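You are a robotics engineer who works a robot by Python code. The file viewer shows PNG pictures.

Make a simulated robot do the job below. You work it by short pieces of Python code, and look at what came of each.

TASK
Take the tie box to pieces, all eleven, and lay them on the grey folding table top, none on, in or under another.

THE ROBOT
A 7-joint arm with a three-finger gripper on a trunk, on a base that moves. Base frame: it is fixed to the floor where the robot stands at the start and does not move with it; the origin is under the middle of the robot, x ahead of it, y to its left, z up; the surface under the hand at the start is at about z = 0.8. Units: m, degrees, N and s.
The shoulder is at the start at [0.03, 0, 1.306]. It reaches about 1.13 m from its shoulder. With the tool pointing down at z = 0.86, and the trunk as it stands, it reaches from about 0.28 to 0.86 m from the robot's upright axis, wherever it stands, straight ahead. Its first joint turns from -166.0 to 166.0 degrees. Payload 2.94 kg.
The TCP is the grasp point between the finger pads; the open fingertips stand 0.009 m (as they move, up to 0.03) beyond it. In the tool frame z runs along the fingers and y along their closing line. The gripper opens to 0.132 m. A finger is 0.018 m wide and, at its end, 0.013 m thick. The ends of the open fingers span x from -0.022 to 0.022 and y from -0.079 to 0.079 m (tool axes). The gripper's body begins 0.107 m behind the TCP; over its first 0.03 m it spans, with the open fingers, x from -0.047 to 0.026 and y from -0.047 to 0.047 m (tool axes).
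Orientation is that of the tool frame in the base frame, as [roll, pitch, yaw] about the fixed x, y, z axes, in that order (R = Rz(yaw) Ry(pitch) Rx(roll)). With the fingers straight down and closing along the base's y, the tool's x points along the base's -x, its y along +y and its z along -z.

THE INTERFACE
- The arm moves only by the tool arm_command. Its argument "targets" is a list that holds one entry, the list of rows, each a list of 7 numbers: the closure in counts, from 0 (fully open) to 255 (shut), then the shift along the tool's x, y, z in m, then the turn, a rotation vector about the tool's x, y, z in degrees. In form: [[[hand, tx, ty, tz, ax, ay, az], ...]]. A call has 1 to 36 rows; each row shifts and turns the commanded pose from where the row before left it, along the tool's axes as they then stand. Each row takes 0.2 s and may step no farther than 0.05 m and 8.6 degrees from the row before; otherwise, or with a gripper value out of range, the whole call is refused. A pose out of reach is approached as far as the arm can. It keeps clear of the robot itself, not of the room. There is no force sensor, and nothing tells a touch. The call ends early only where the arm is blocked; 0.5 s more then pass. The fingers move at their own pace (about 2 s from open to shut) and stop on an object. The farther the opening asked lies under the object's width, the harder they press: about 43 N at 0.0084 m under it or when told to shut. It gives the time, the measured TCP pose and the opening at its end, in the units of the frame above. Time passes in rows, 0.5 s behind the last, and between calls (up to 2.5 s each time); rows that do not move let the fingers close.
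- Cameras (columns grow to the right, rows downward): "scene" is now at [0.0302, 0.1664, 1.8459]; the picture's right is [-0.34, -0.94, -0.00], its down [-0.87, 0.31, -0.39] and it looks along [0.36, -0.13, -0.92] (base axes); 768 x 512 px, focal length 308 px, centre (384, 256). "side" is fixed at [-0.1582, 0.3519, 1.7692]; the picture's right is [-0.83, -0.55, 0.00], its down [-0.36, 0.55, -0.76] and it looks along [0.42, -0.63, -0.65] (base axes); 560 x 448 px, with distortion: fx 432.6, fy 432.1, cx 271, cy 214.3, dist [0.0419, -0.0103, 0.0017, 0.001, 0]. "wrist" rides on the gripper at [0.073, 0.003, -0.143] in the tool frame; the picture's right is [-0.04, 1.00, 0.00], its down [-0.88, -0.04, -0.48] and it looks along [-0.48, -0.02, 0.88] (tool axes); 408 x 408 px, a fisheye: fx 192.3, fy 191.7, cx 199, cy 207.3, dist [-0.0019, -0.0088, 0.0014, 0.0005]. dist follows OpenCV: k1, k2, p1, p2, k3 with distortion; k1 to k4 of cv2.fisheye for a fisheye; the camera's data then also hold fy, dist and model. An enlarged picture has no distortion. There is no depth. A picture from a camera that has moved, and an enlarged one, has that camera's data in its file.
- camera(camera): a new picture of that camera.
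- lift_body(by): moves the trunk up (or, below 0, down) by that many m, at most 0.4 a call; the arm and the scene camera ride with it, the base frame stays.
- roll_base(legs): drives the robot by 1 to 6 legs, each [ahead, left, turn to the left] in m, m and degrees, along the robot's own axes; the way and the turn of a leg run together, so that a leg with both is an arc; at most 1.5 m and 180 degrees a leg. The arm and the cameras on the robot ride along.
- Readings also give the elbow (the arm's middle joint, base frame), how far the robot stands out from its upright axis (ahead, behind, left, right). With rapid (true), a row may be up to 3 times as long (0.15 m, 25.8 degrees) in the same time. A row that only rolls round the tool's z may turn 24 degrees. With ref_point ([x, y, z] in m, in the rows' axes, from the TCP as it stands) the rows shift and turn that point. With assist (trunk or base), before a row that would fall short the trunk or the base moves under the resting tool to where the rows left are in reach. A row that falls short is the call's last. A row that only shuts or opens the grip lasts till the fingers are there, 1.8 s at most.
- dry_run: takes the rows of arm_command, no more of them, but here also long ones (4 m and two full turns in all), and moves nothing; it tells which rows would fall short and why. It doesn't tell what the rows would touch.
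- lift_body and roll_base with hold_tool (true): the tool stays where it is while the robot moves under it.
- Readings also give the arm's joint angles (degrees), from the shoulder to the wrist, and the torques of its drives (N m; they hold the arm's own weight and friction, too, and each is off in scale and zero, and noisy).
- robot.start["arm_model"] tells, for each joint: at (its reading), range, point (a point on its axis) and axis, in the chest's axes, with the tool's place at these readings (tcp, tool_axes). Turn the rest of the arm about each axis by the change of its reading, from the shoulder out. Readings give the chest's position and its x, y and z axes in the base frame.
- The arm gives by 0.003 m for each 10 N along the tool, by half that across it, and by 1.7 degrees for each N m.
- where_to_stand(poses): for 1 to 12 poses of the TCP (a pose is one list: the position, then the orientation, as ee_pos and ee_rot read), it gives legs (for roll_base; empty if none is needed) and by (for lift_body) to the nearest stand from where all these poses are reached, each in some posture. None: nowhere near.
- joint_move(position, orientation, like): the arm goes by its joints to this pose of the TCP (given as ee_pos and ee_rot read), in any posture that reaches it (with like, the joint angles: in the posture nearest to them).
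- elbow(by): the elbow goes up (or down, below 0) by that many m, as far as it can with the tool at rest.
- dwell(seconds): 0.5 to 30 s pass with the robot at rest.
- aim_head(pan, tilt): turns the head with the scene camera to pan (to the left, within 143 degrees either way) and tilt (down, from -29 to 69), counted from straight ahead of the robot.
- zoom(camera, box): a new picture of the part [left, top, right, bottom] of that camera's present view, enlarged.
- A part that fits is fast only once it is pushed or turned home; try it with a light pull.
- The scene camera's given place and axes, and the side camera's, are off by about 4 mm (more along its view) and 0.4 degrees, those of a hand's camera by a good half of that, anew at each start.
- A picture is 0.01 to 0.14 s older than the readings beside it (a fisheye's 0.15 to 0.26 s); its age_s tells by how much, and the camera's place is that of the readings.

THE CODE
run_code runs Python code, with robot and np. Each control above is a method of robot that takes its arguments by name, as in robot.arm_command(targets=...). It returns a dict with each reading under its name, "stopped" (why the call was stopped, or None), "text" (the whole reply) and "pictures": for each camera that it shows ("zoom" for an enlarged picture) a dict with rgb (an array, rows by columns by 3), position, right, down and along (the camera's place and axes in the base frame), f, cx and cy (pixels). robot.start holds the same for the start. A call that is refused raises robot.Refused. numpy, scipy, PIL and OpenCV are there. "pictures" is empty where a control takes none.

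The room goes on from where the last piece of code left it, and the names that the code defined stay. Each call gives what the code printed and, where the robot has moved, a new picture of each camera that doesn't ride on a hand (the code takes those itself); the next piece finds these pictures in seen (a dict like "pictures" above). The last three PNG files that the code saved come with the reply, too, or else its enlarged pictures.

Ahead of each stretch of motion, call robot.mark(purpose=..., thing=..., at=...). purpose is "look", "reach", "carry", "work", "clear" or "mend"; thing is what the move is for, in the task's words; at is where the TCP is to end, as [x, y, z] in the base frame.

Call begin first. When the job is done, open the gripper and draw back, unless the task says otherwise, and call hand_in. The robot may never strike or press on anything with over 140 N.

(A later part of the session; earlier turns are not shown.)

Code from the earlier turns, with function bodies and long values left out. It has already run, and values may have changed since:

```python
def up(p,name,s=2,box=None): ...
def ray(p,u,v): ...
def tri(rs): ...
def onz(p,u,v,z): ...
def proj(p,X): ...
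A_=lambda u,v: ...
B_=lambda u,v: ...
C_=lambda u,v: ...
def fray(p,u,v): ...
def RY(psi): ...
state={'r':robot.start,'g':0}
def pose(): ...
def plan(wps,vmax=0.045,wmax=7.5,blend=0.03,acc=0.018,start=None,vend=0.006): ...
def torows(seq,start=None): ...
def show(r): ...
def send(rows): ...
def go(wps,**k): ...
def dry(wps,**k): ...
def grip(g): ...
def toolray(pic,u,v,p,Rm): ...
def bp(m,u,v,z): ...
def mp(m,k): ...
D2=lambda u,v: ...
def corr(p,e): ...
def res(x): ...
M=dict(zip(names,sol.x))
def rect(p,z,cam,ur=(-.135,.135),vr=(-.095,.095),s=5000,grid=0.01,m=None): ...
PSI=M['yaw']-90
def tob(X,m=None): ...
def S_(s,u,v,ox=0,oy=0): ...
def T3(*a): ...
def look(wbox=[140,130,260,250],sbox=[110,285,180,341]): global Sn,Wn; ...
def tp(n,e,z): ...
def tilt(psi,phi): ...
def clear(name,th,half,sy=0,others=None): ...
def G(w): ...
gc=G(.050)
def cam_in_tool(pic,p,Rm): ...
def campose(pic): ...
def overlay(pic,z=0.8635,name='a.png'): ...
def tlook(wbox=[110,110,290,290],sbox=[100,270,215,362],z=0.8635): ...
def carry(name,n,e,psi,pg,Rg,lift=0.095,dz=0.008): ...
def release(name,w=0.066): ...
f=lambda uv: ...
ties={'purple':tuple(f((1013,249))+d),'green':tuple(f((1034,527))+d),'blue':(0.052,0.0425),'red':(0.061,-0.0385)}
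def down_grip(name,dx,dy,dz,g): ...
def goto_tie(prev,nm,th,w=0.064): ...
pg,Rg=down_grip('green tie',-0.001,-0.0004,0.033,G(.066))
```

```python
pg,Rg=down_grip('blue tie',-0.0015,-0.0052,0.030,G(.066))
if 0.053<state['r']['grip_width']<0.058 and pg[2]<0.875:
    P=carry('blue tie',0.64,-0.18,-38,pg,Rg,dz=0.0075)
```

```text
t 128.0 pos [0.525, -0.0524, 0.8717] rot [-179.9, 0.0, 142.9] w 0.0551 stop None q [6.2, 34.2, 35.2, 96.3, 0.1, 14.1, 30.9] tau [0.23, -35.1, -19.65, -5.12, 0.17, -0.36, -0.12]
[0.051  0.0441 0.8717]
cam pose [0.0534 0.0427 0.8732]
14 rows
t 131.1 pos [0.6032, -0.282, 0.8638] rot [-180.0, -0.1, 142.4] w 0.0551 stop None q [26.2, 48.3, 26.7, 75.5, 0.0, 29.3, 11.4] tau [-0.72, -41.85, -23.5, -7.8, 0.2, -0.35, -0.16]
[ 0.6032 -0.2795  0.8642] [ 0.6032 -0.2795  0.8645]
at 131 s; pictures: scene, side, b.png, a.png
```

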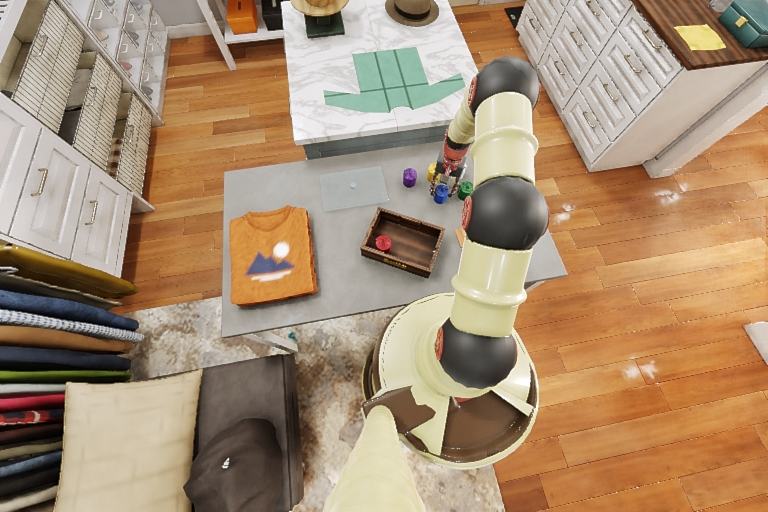

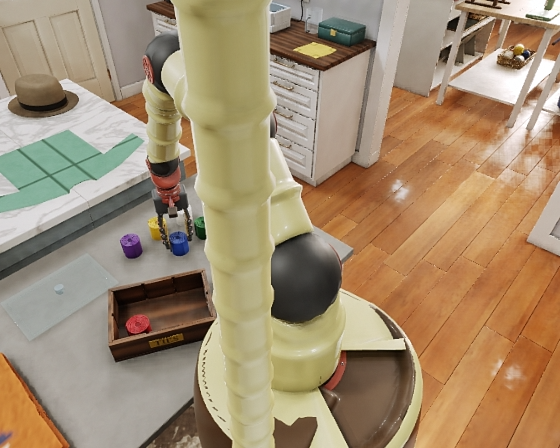

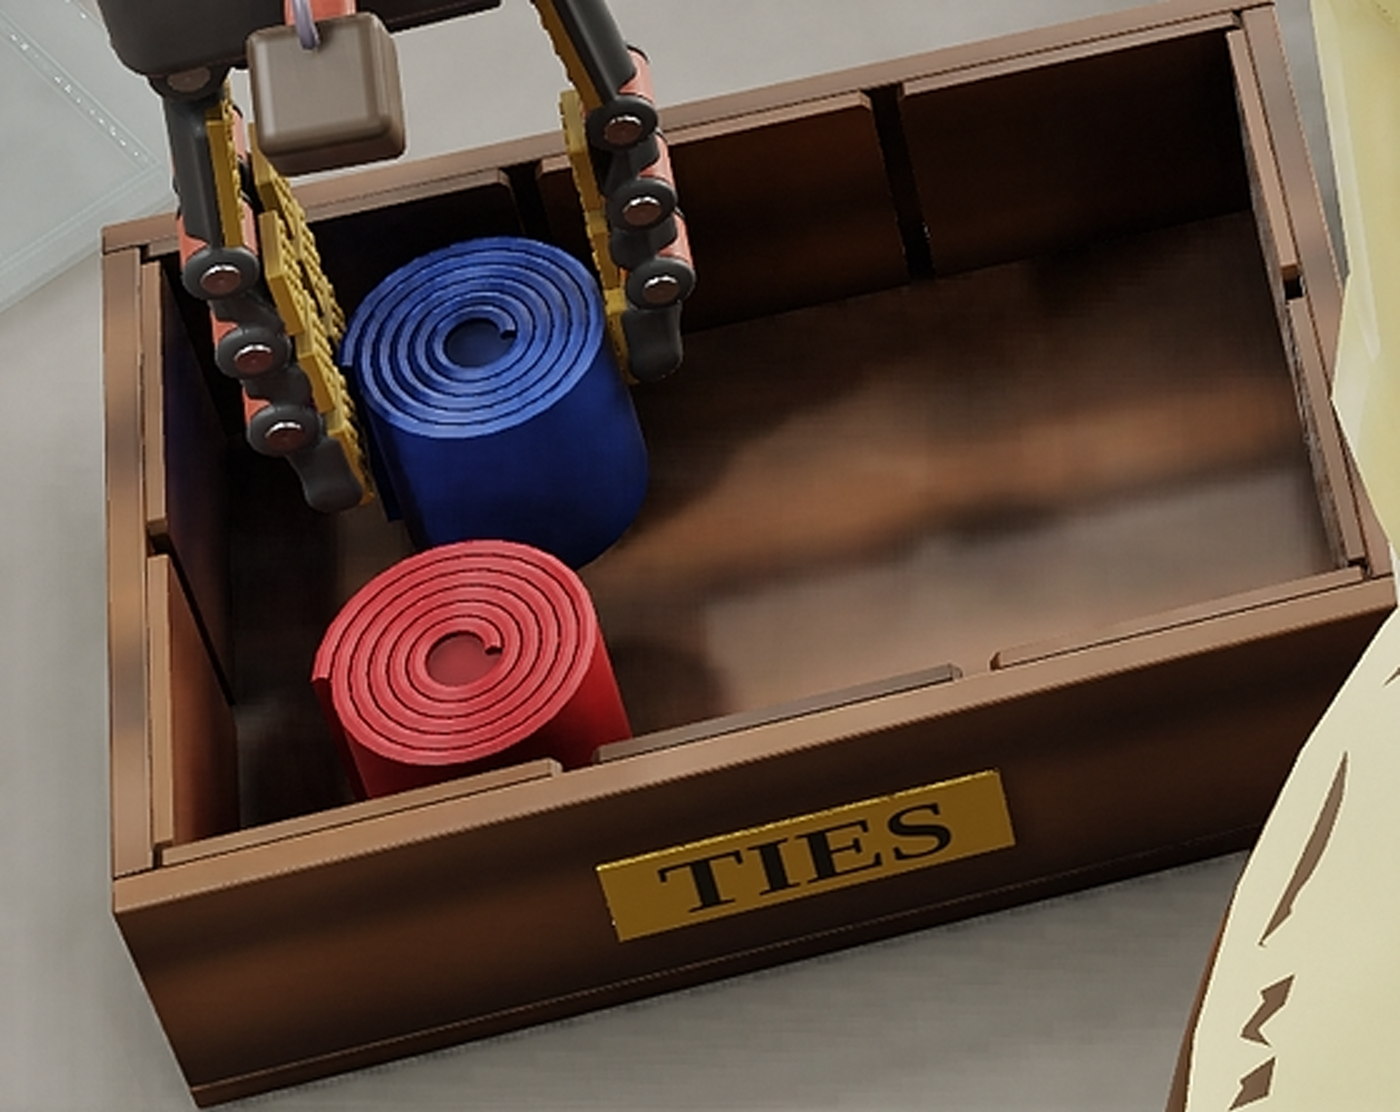

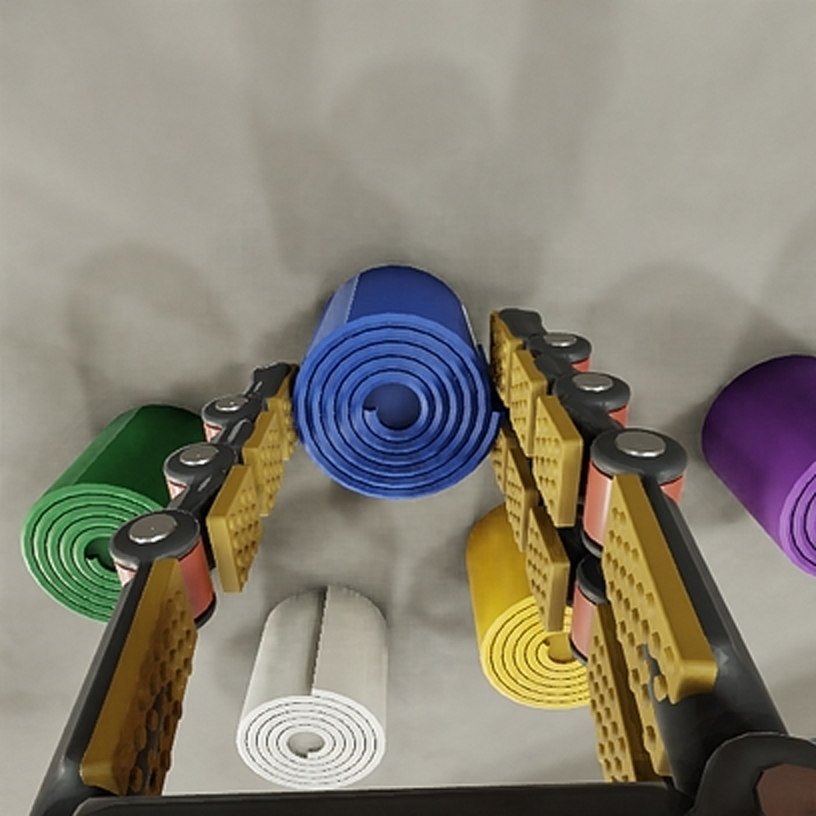

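```python
w0=release('blue tie',0.067)
Rq=RY(PSI);T=bp(M,ties['red'][0]-0.002,ties['red'][1],0.905)
robot.mark(purpose='reach',thing='red tie',at=T.tolist())
go(w0+[(T+[0,0,0.03],Rq,G(.063)),(T,Rq,G(.063),0.02)],blend=0.025)
print(tob(pose()[0]))
tlook()
```

```text
t 133.0 pos [0.6045, -0.2805, 0.8619] rot [-180.0, -0.2, 142.4] w 0.0671 stop None q [26.2, 48.4, 26.7, 75.3, 0.1, 29.4, 11.4] tau [-0.39, -42.34, -24.14, -8.46, 0.22, -0.14, -0.1]
12 rows
t 136.5 pos [0.4677, 0.0078, 0.9058] rot [179.8, 0.4, 139.9] w 0.0627 stop None q [-0.9, 23.9, 39.9, 104.9, -0.1, 10.7, 41.1] tau [-0.03, -30.12, -19.7, -5.12, 0.21, -0.42, -0.04]
[ 0.0605 -0.0385  0.9058]
cam pose [ 0.062  -0.0391  0.9076]
at 137 s; pictures: scene, side, b.png, a.png
```

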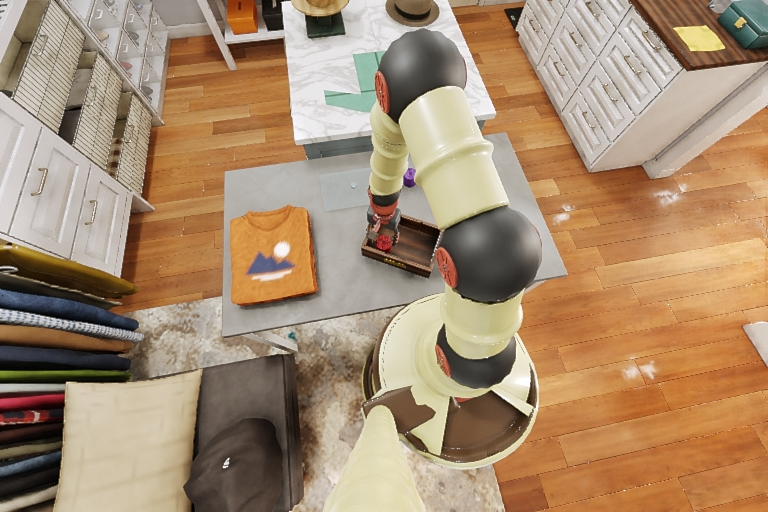

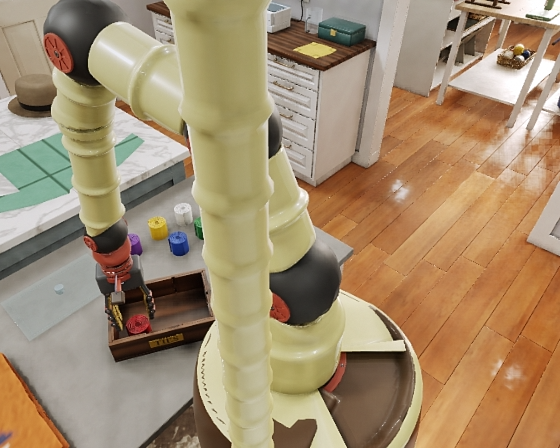

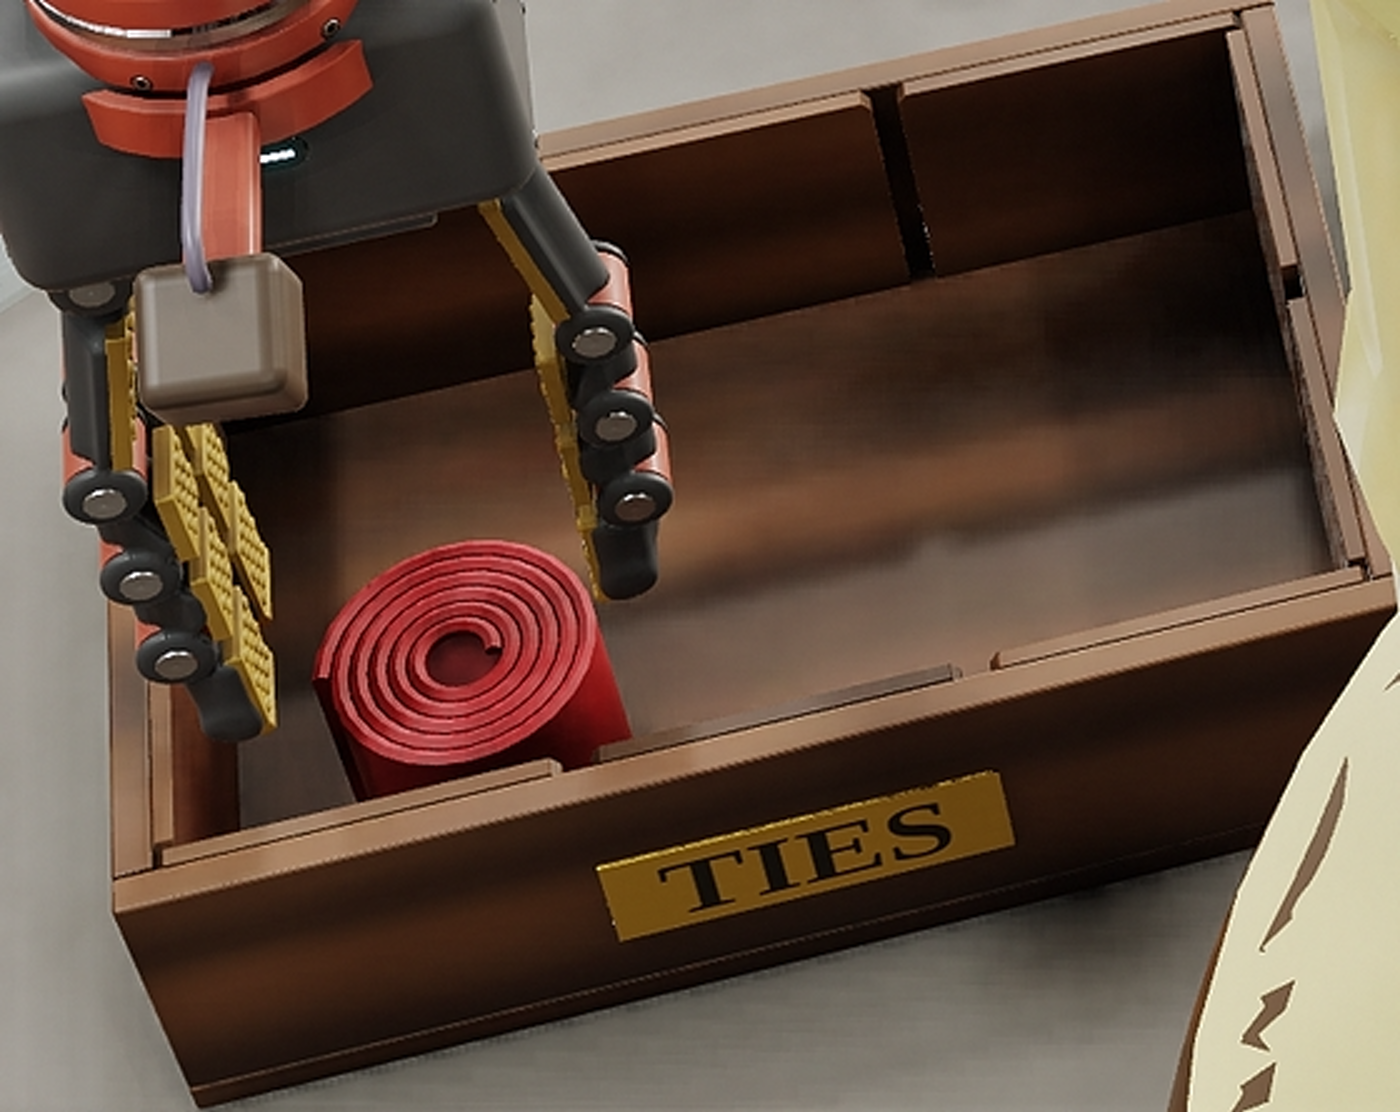

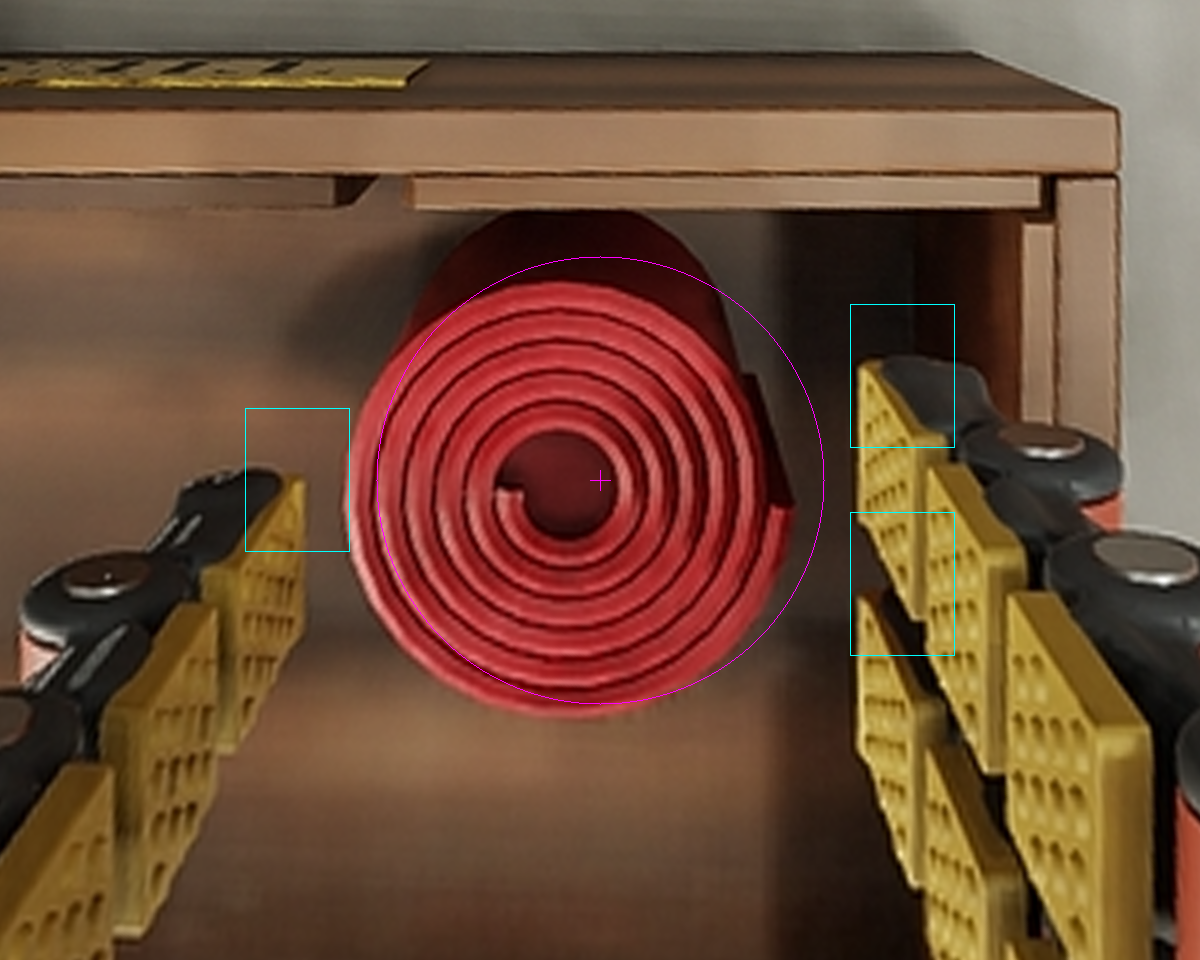

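```python
pg,Rg=down_grip('red tie',-0.001,-0.0028,0.034,G(.063))
if 0.053<state['r']['grip_width']<0.058 and pg[2]<0.876:
    P=carry('red tie',0.64,-0.08,-38,pg,Rg,dz=0.0075)
```

```text
t 138.5 pos [0.4683, 0.0052, 0.8714] rot [179.9, 0.2, 139.6] w 0.0553 stop None q [-0.5, 28.1, 41.4, 102.0, -0.6, 8.0, 41.3] tau [-0.85, -30.53, -17.92, -3.67, 0.26, -0.14, -0.27]
[ 0.0589 -0.0364  0.8714]
cam pose [ 0.0602 -0.0383  0.8732]
14 rows
t 142.4 pos [0.6196, -0.1802, 0.8634] rot [179.8, -0.1, 142.3] w 0.0553 stop None q [17.3, 44.8, 30.2, 77.8, 0.6, 26.9, 20.0] tau [-0.71, -41.96, -23.75, -8.07, 0.34, -0.07, -0.1]
[ 0.6191 -0.1808  0.8639] [ 0.6195 -0.1789  0.8662]
at 142 s; pictures: scene, side, b.png, a.png
```

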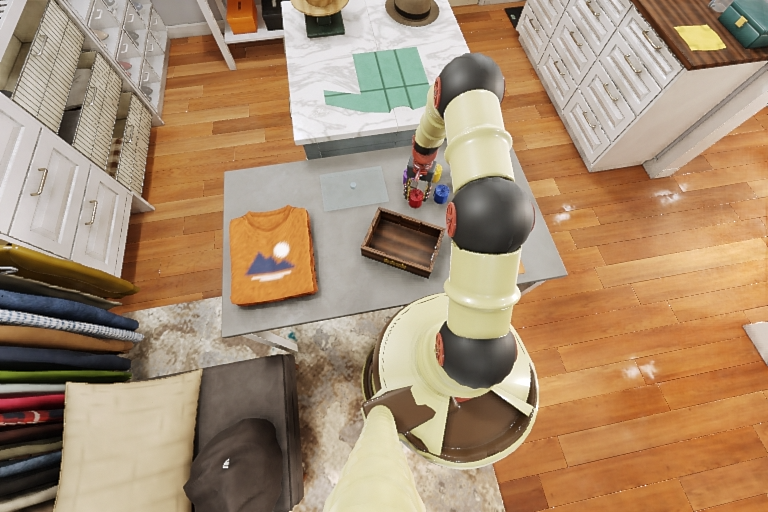

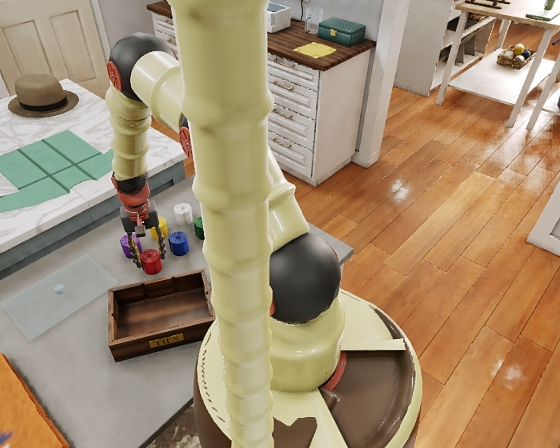

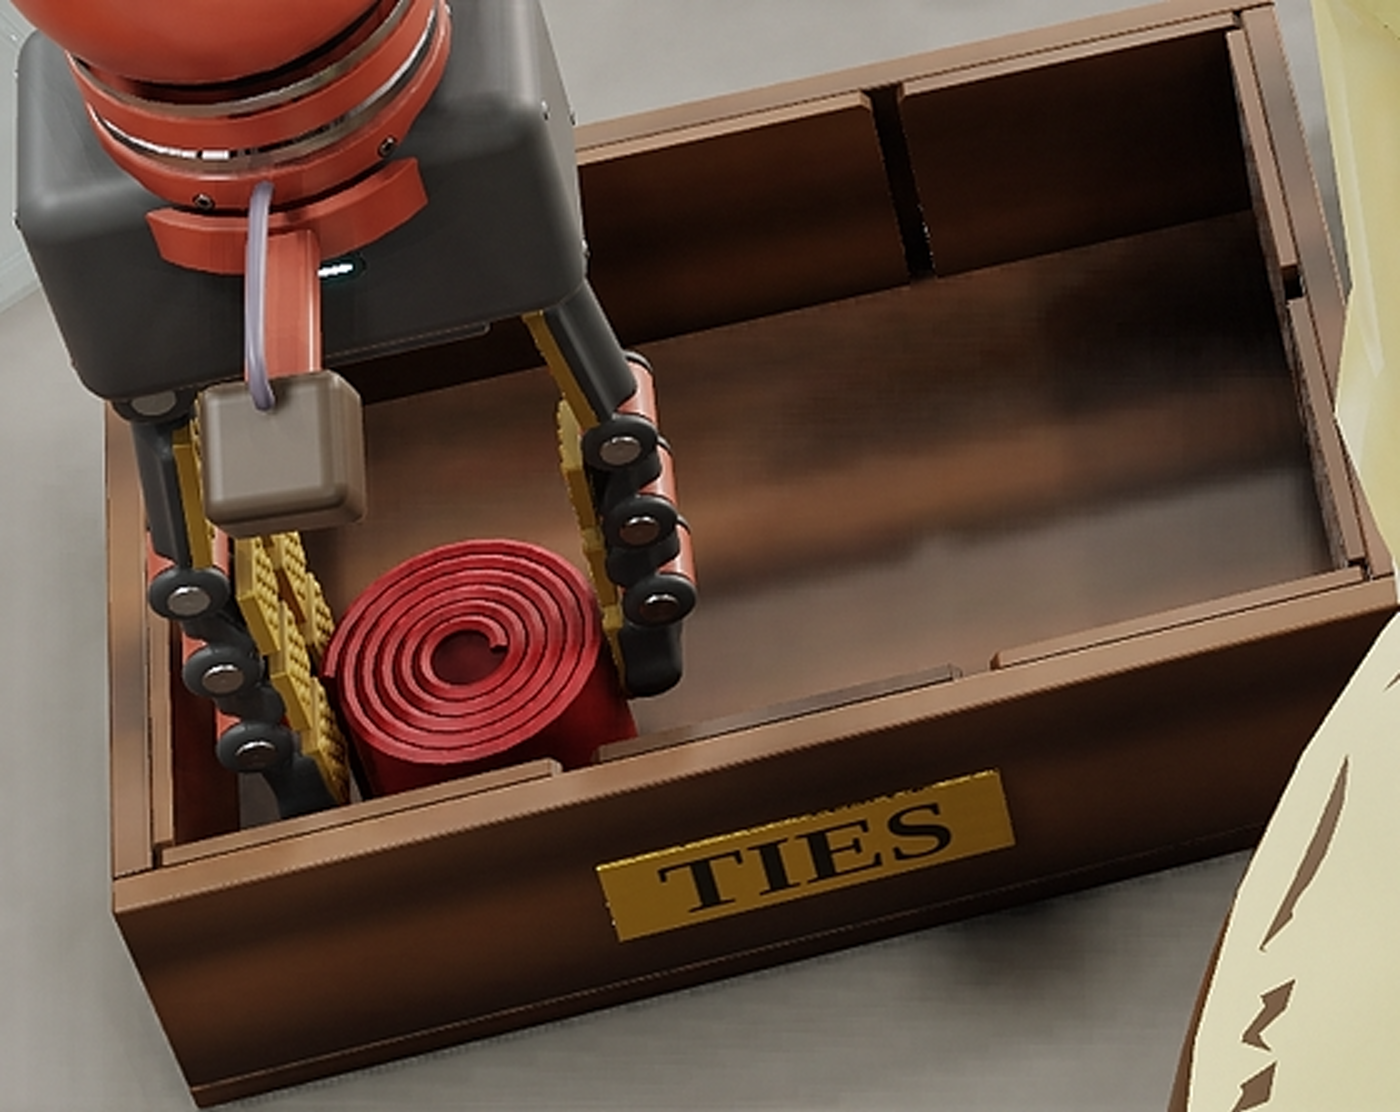

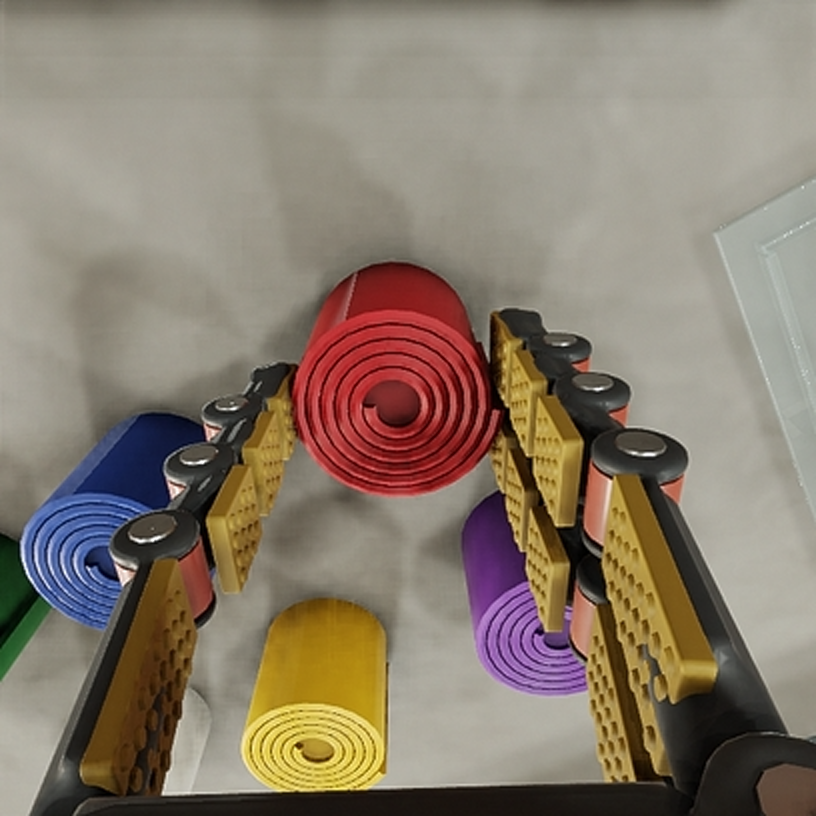

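```python
p,Rm=pose();T=np.array([0.53,-0.15,1.08])
robot.mark(purpose='clear',thing='red tie',at=T.tolist())
grip(G(0.067));p,Rm=pose()
go([(p+[0,0,0.05],Rm,G(0.067),0.025),(p+[-0.01,0,0.10],Rm,G(0.067)),(T,Rm,0)],blend=0.025)
W=robot.camera(camera='wrist')['pictures']['wrist'];up(W,'a.png',3)
Cf=robot.zoom(camera='scene',box=[210,125,570,345])['pictures']['zoom'];up(Cf,'b.png',1.8)
Zf=robot.zoom(camera='wrist',box=[60,70,340,300])['pictures']['zoom'];up(Zf,'c.png',3)
```

```text
t 143.2 pos [0.6197, -0.1804, 0.8638] rot [179.8, -0.2, 142.3] w 0.0673 stop None q [17.3, 44.9, 30.1, 77.7, 0.7, 27.1, 19.9] tau [-0.86, -42.19, -23.33, -8.7, 0.23, -0.18, -0.14]
8 rows
t 145.8 pos [0.5267, -0.1492, 1.0817] rot [179.9, 0.1, 142.4] w 0.1317 stop None q [16.7, 13.7, 29.1, 101.0, 0.0, 35.8, 20.8] tau [-0.88, -29.03, -22.36, -9.29, 0.15, -0.36, -0.1]
at 146 s; pictures: scene, side, a.png, b.png, c.png
```

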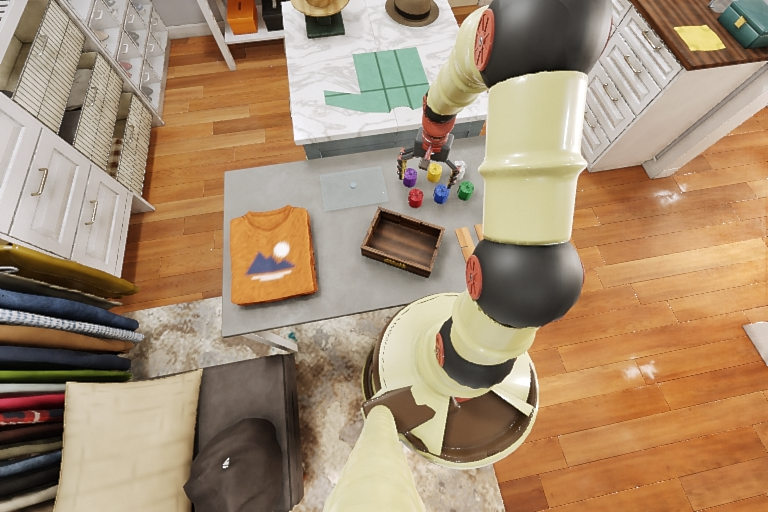

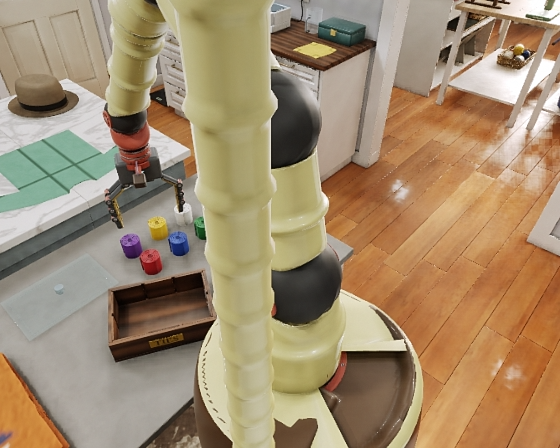

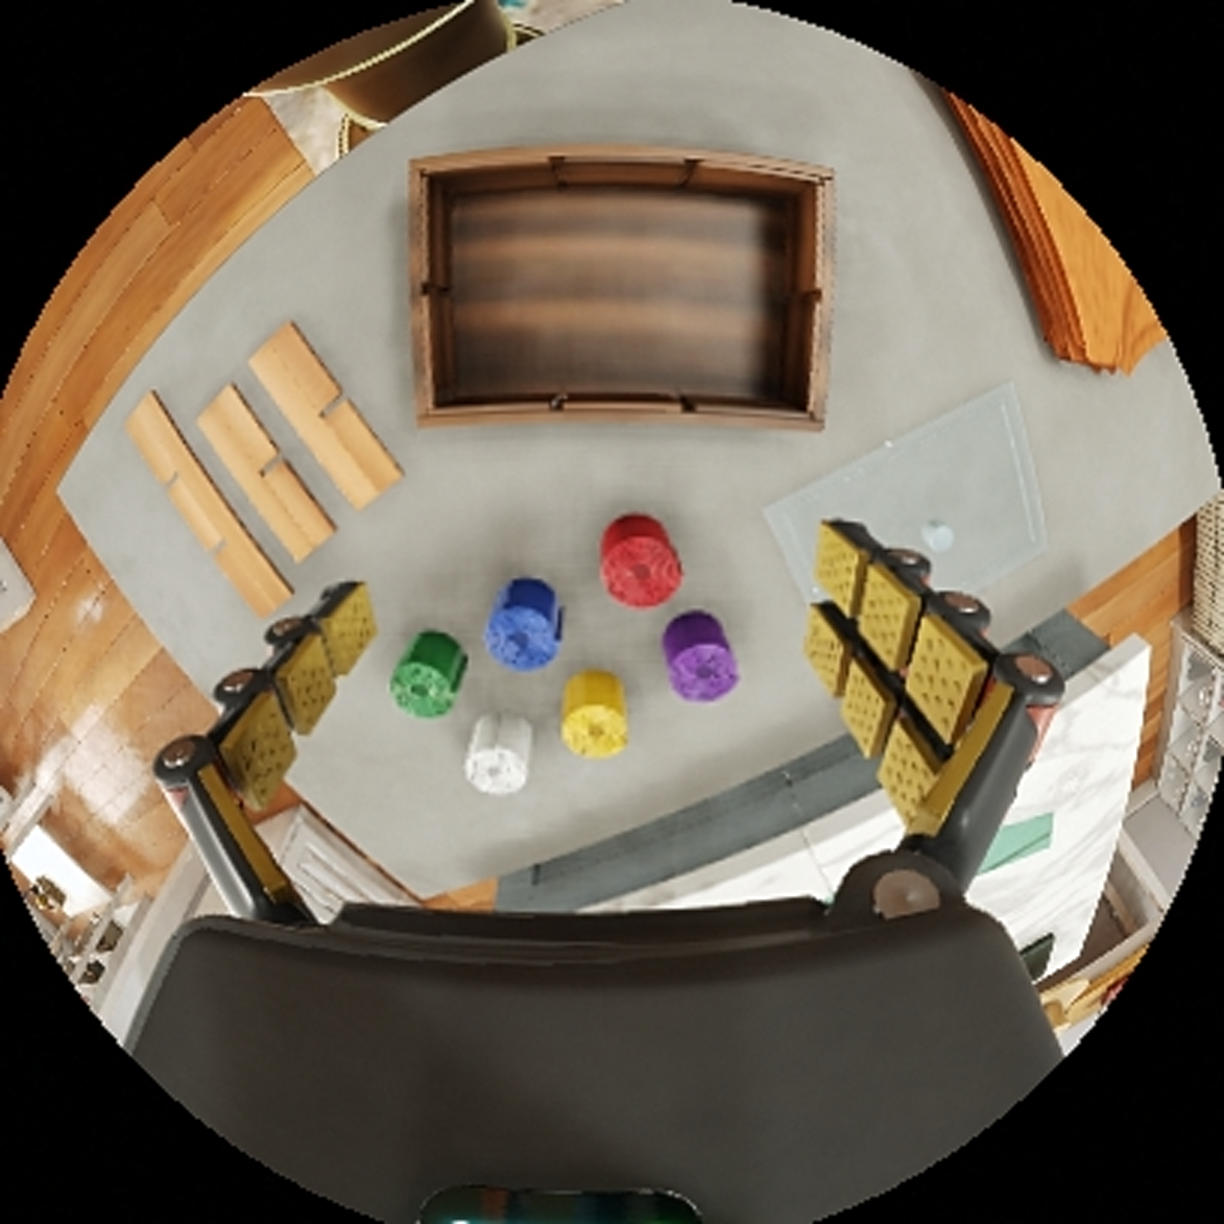

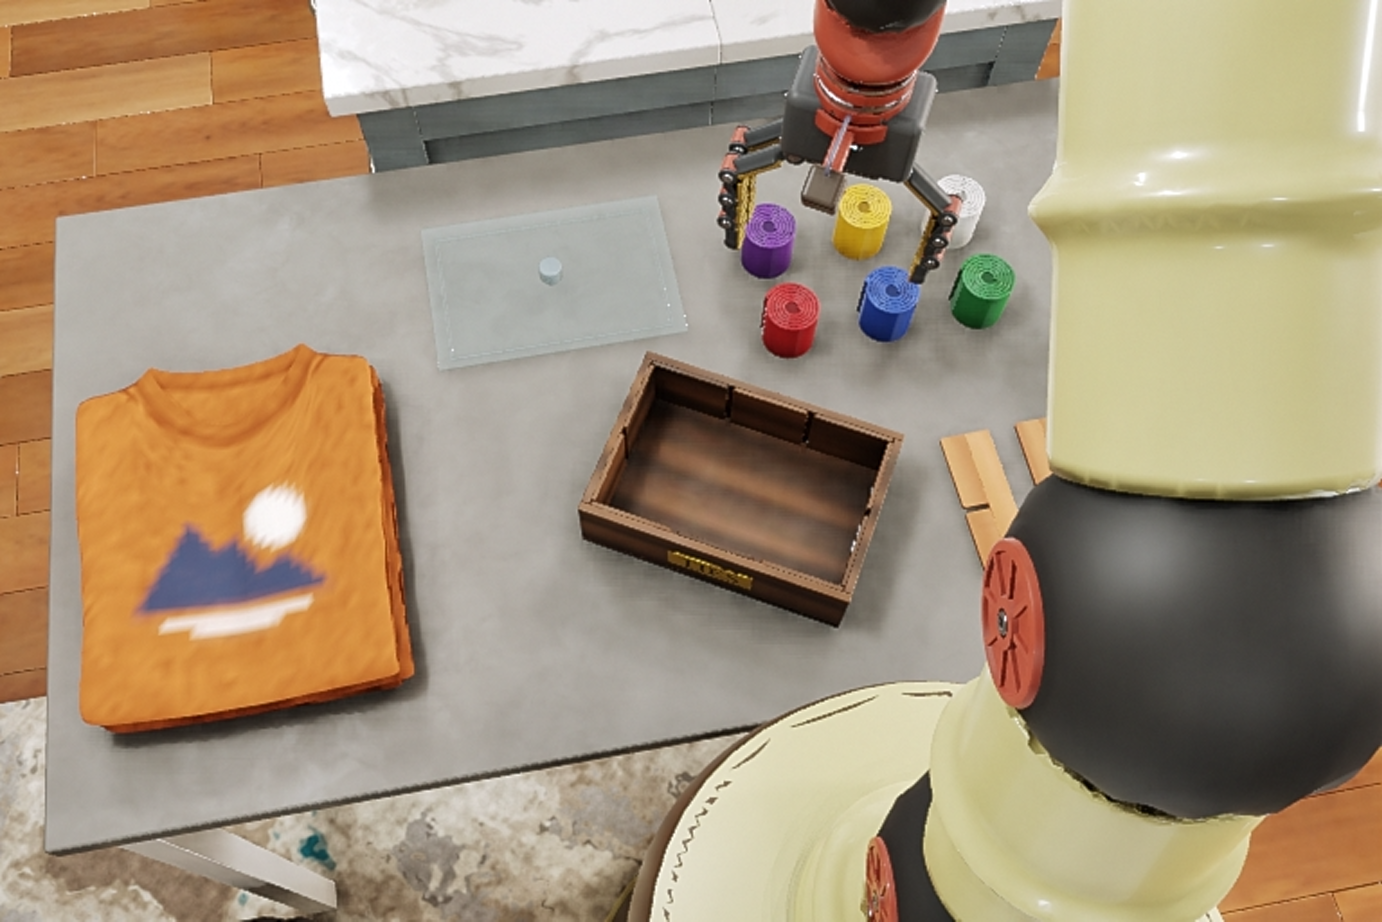

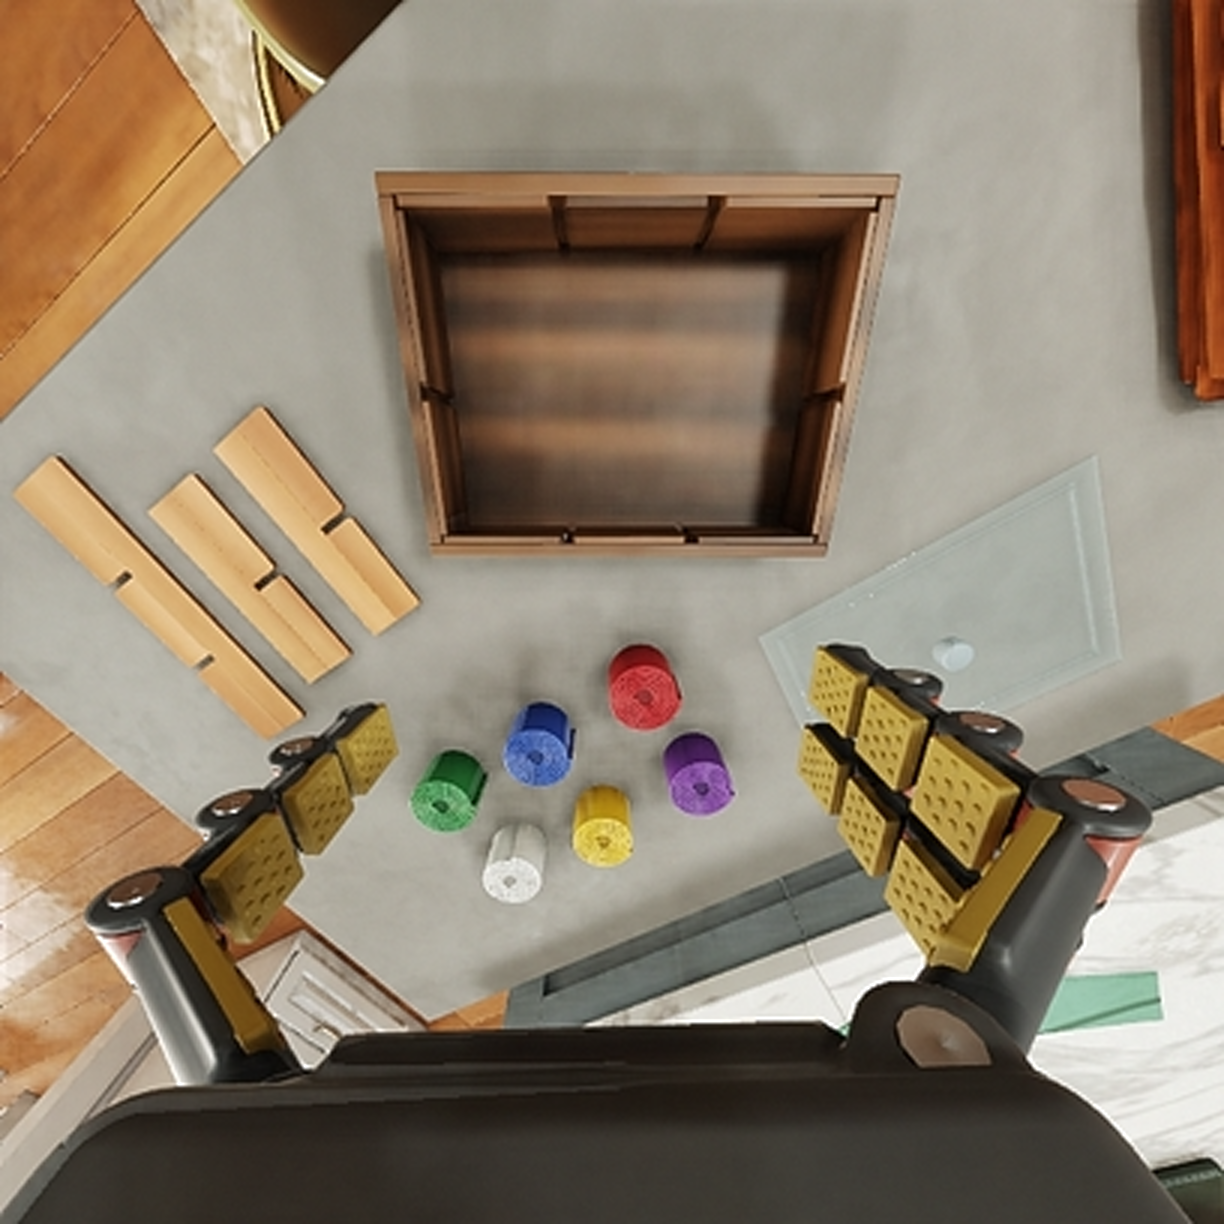

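Request:
hand_in()

```text
Handed in.
```

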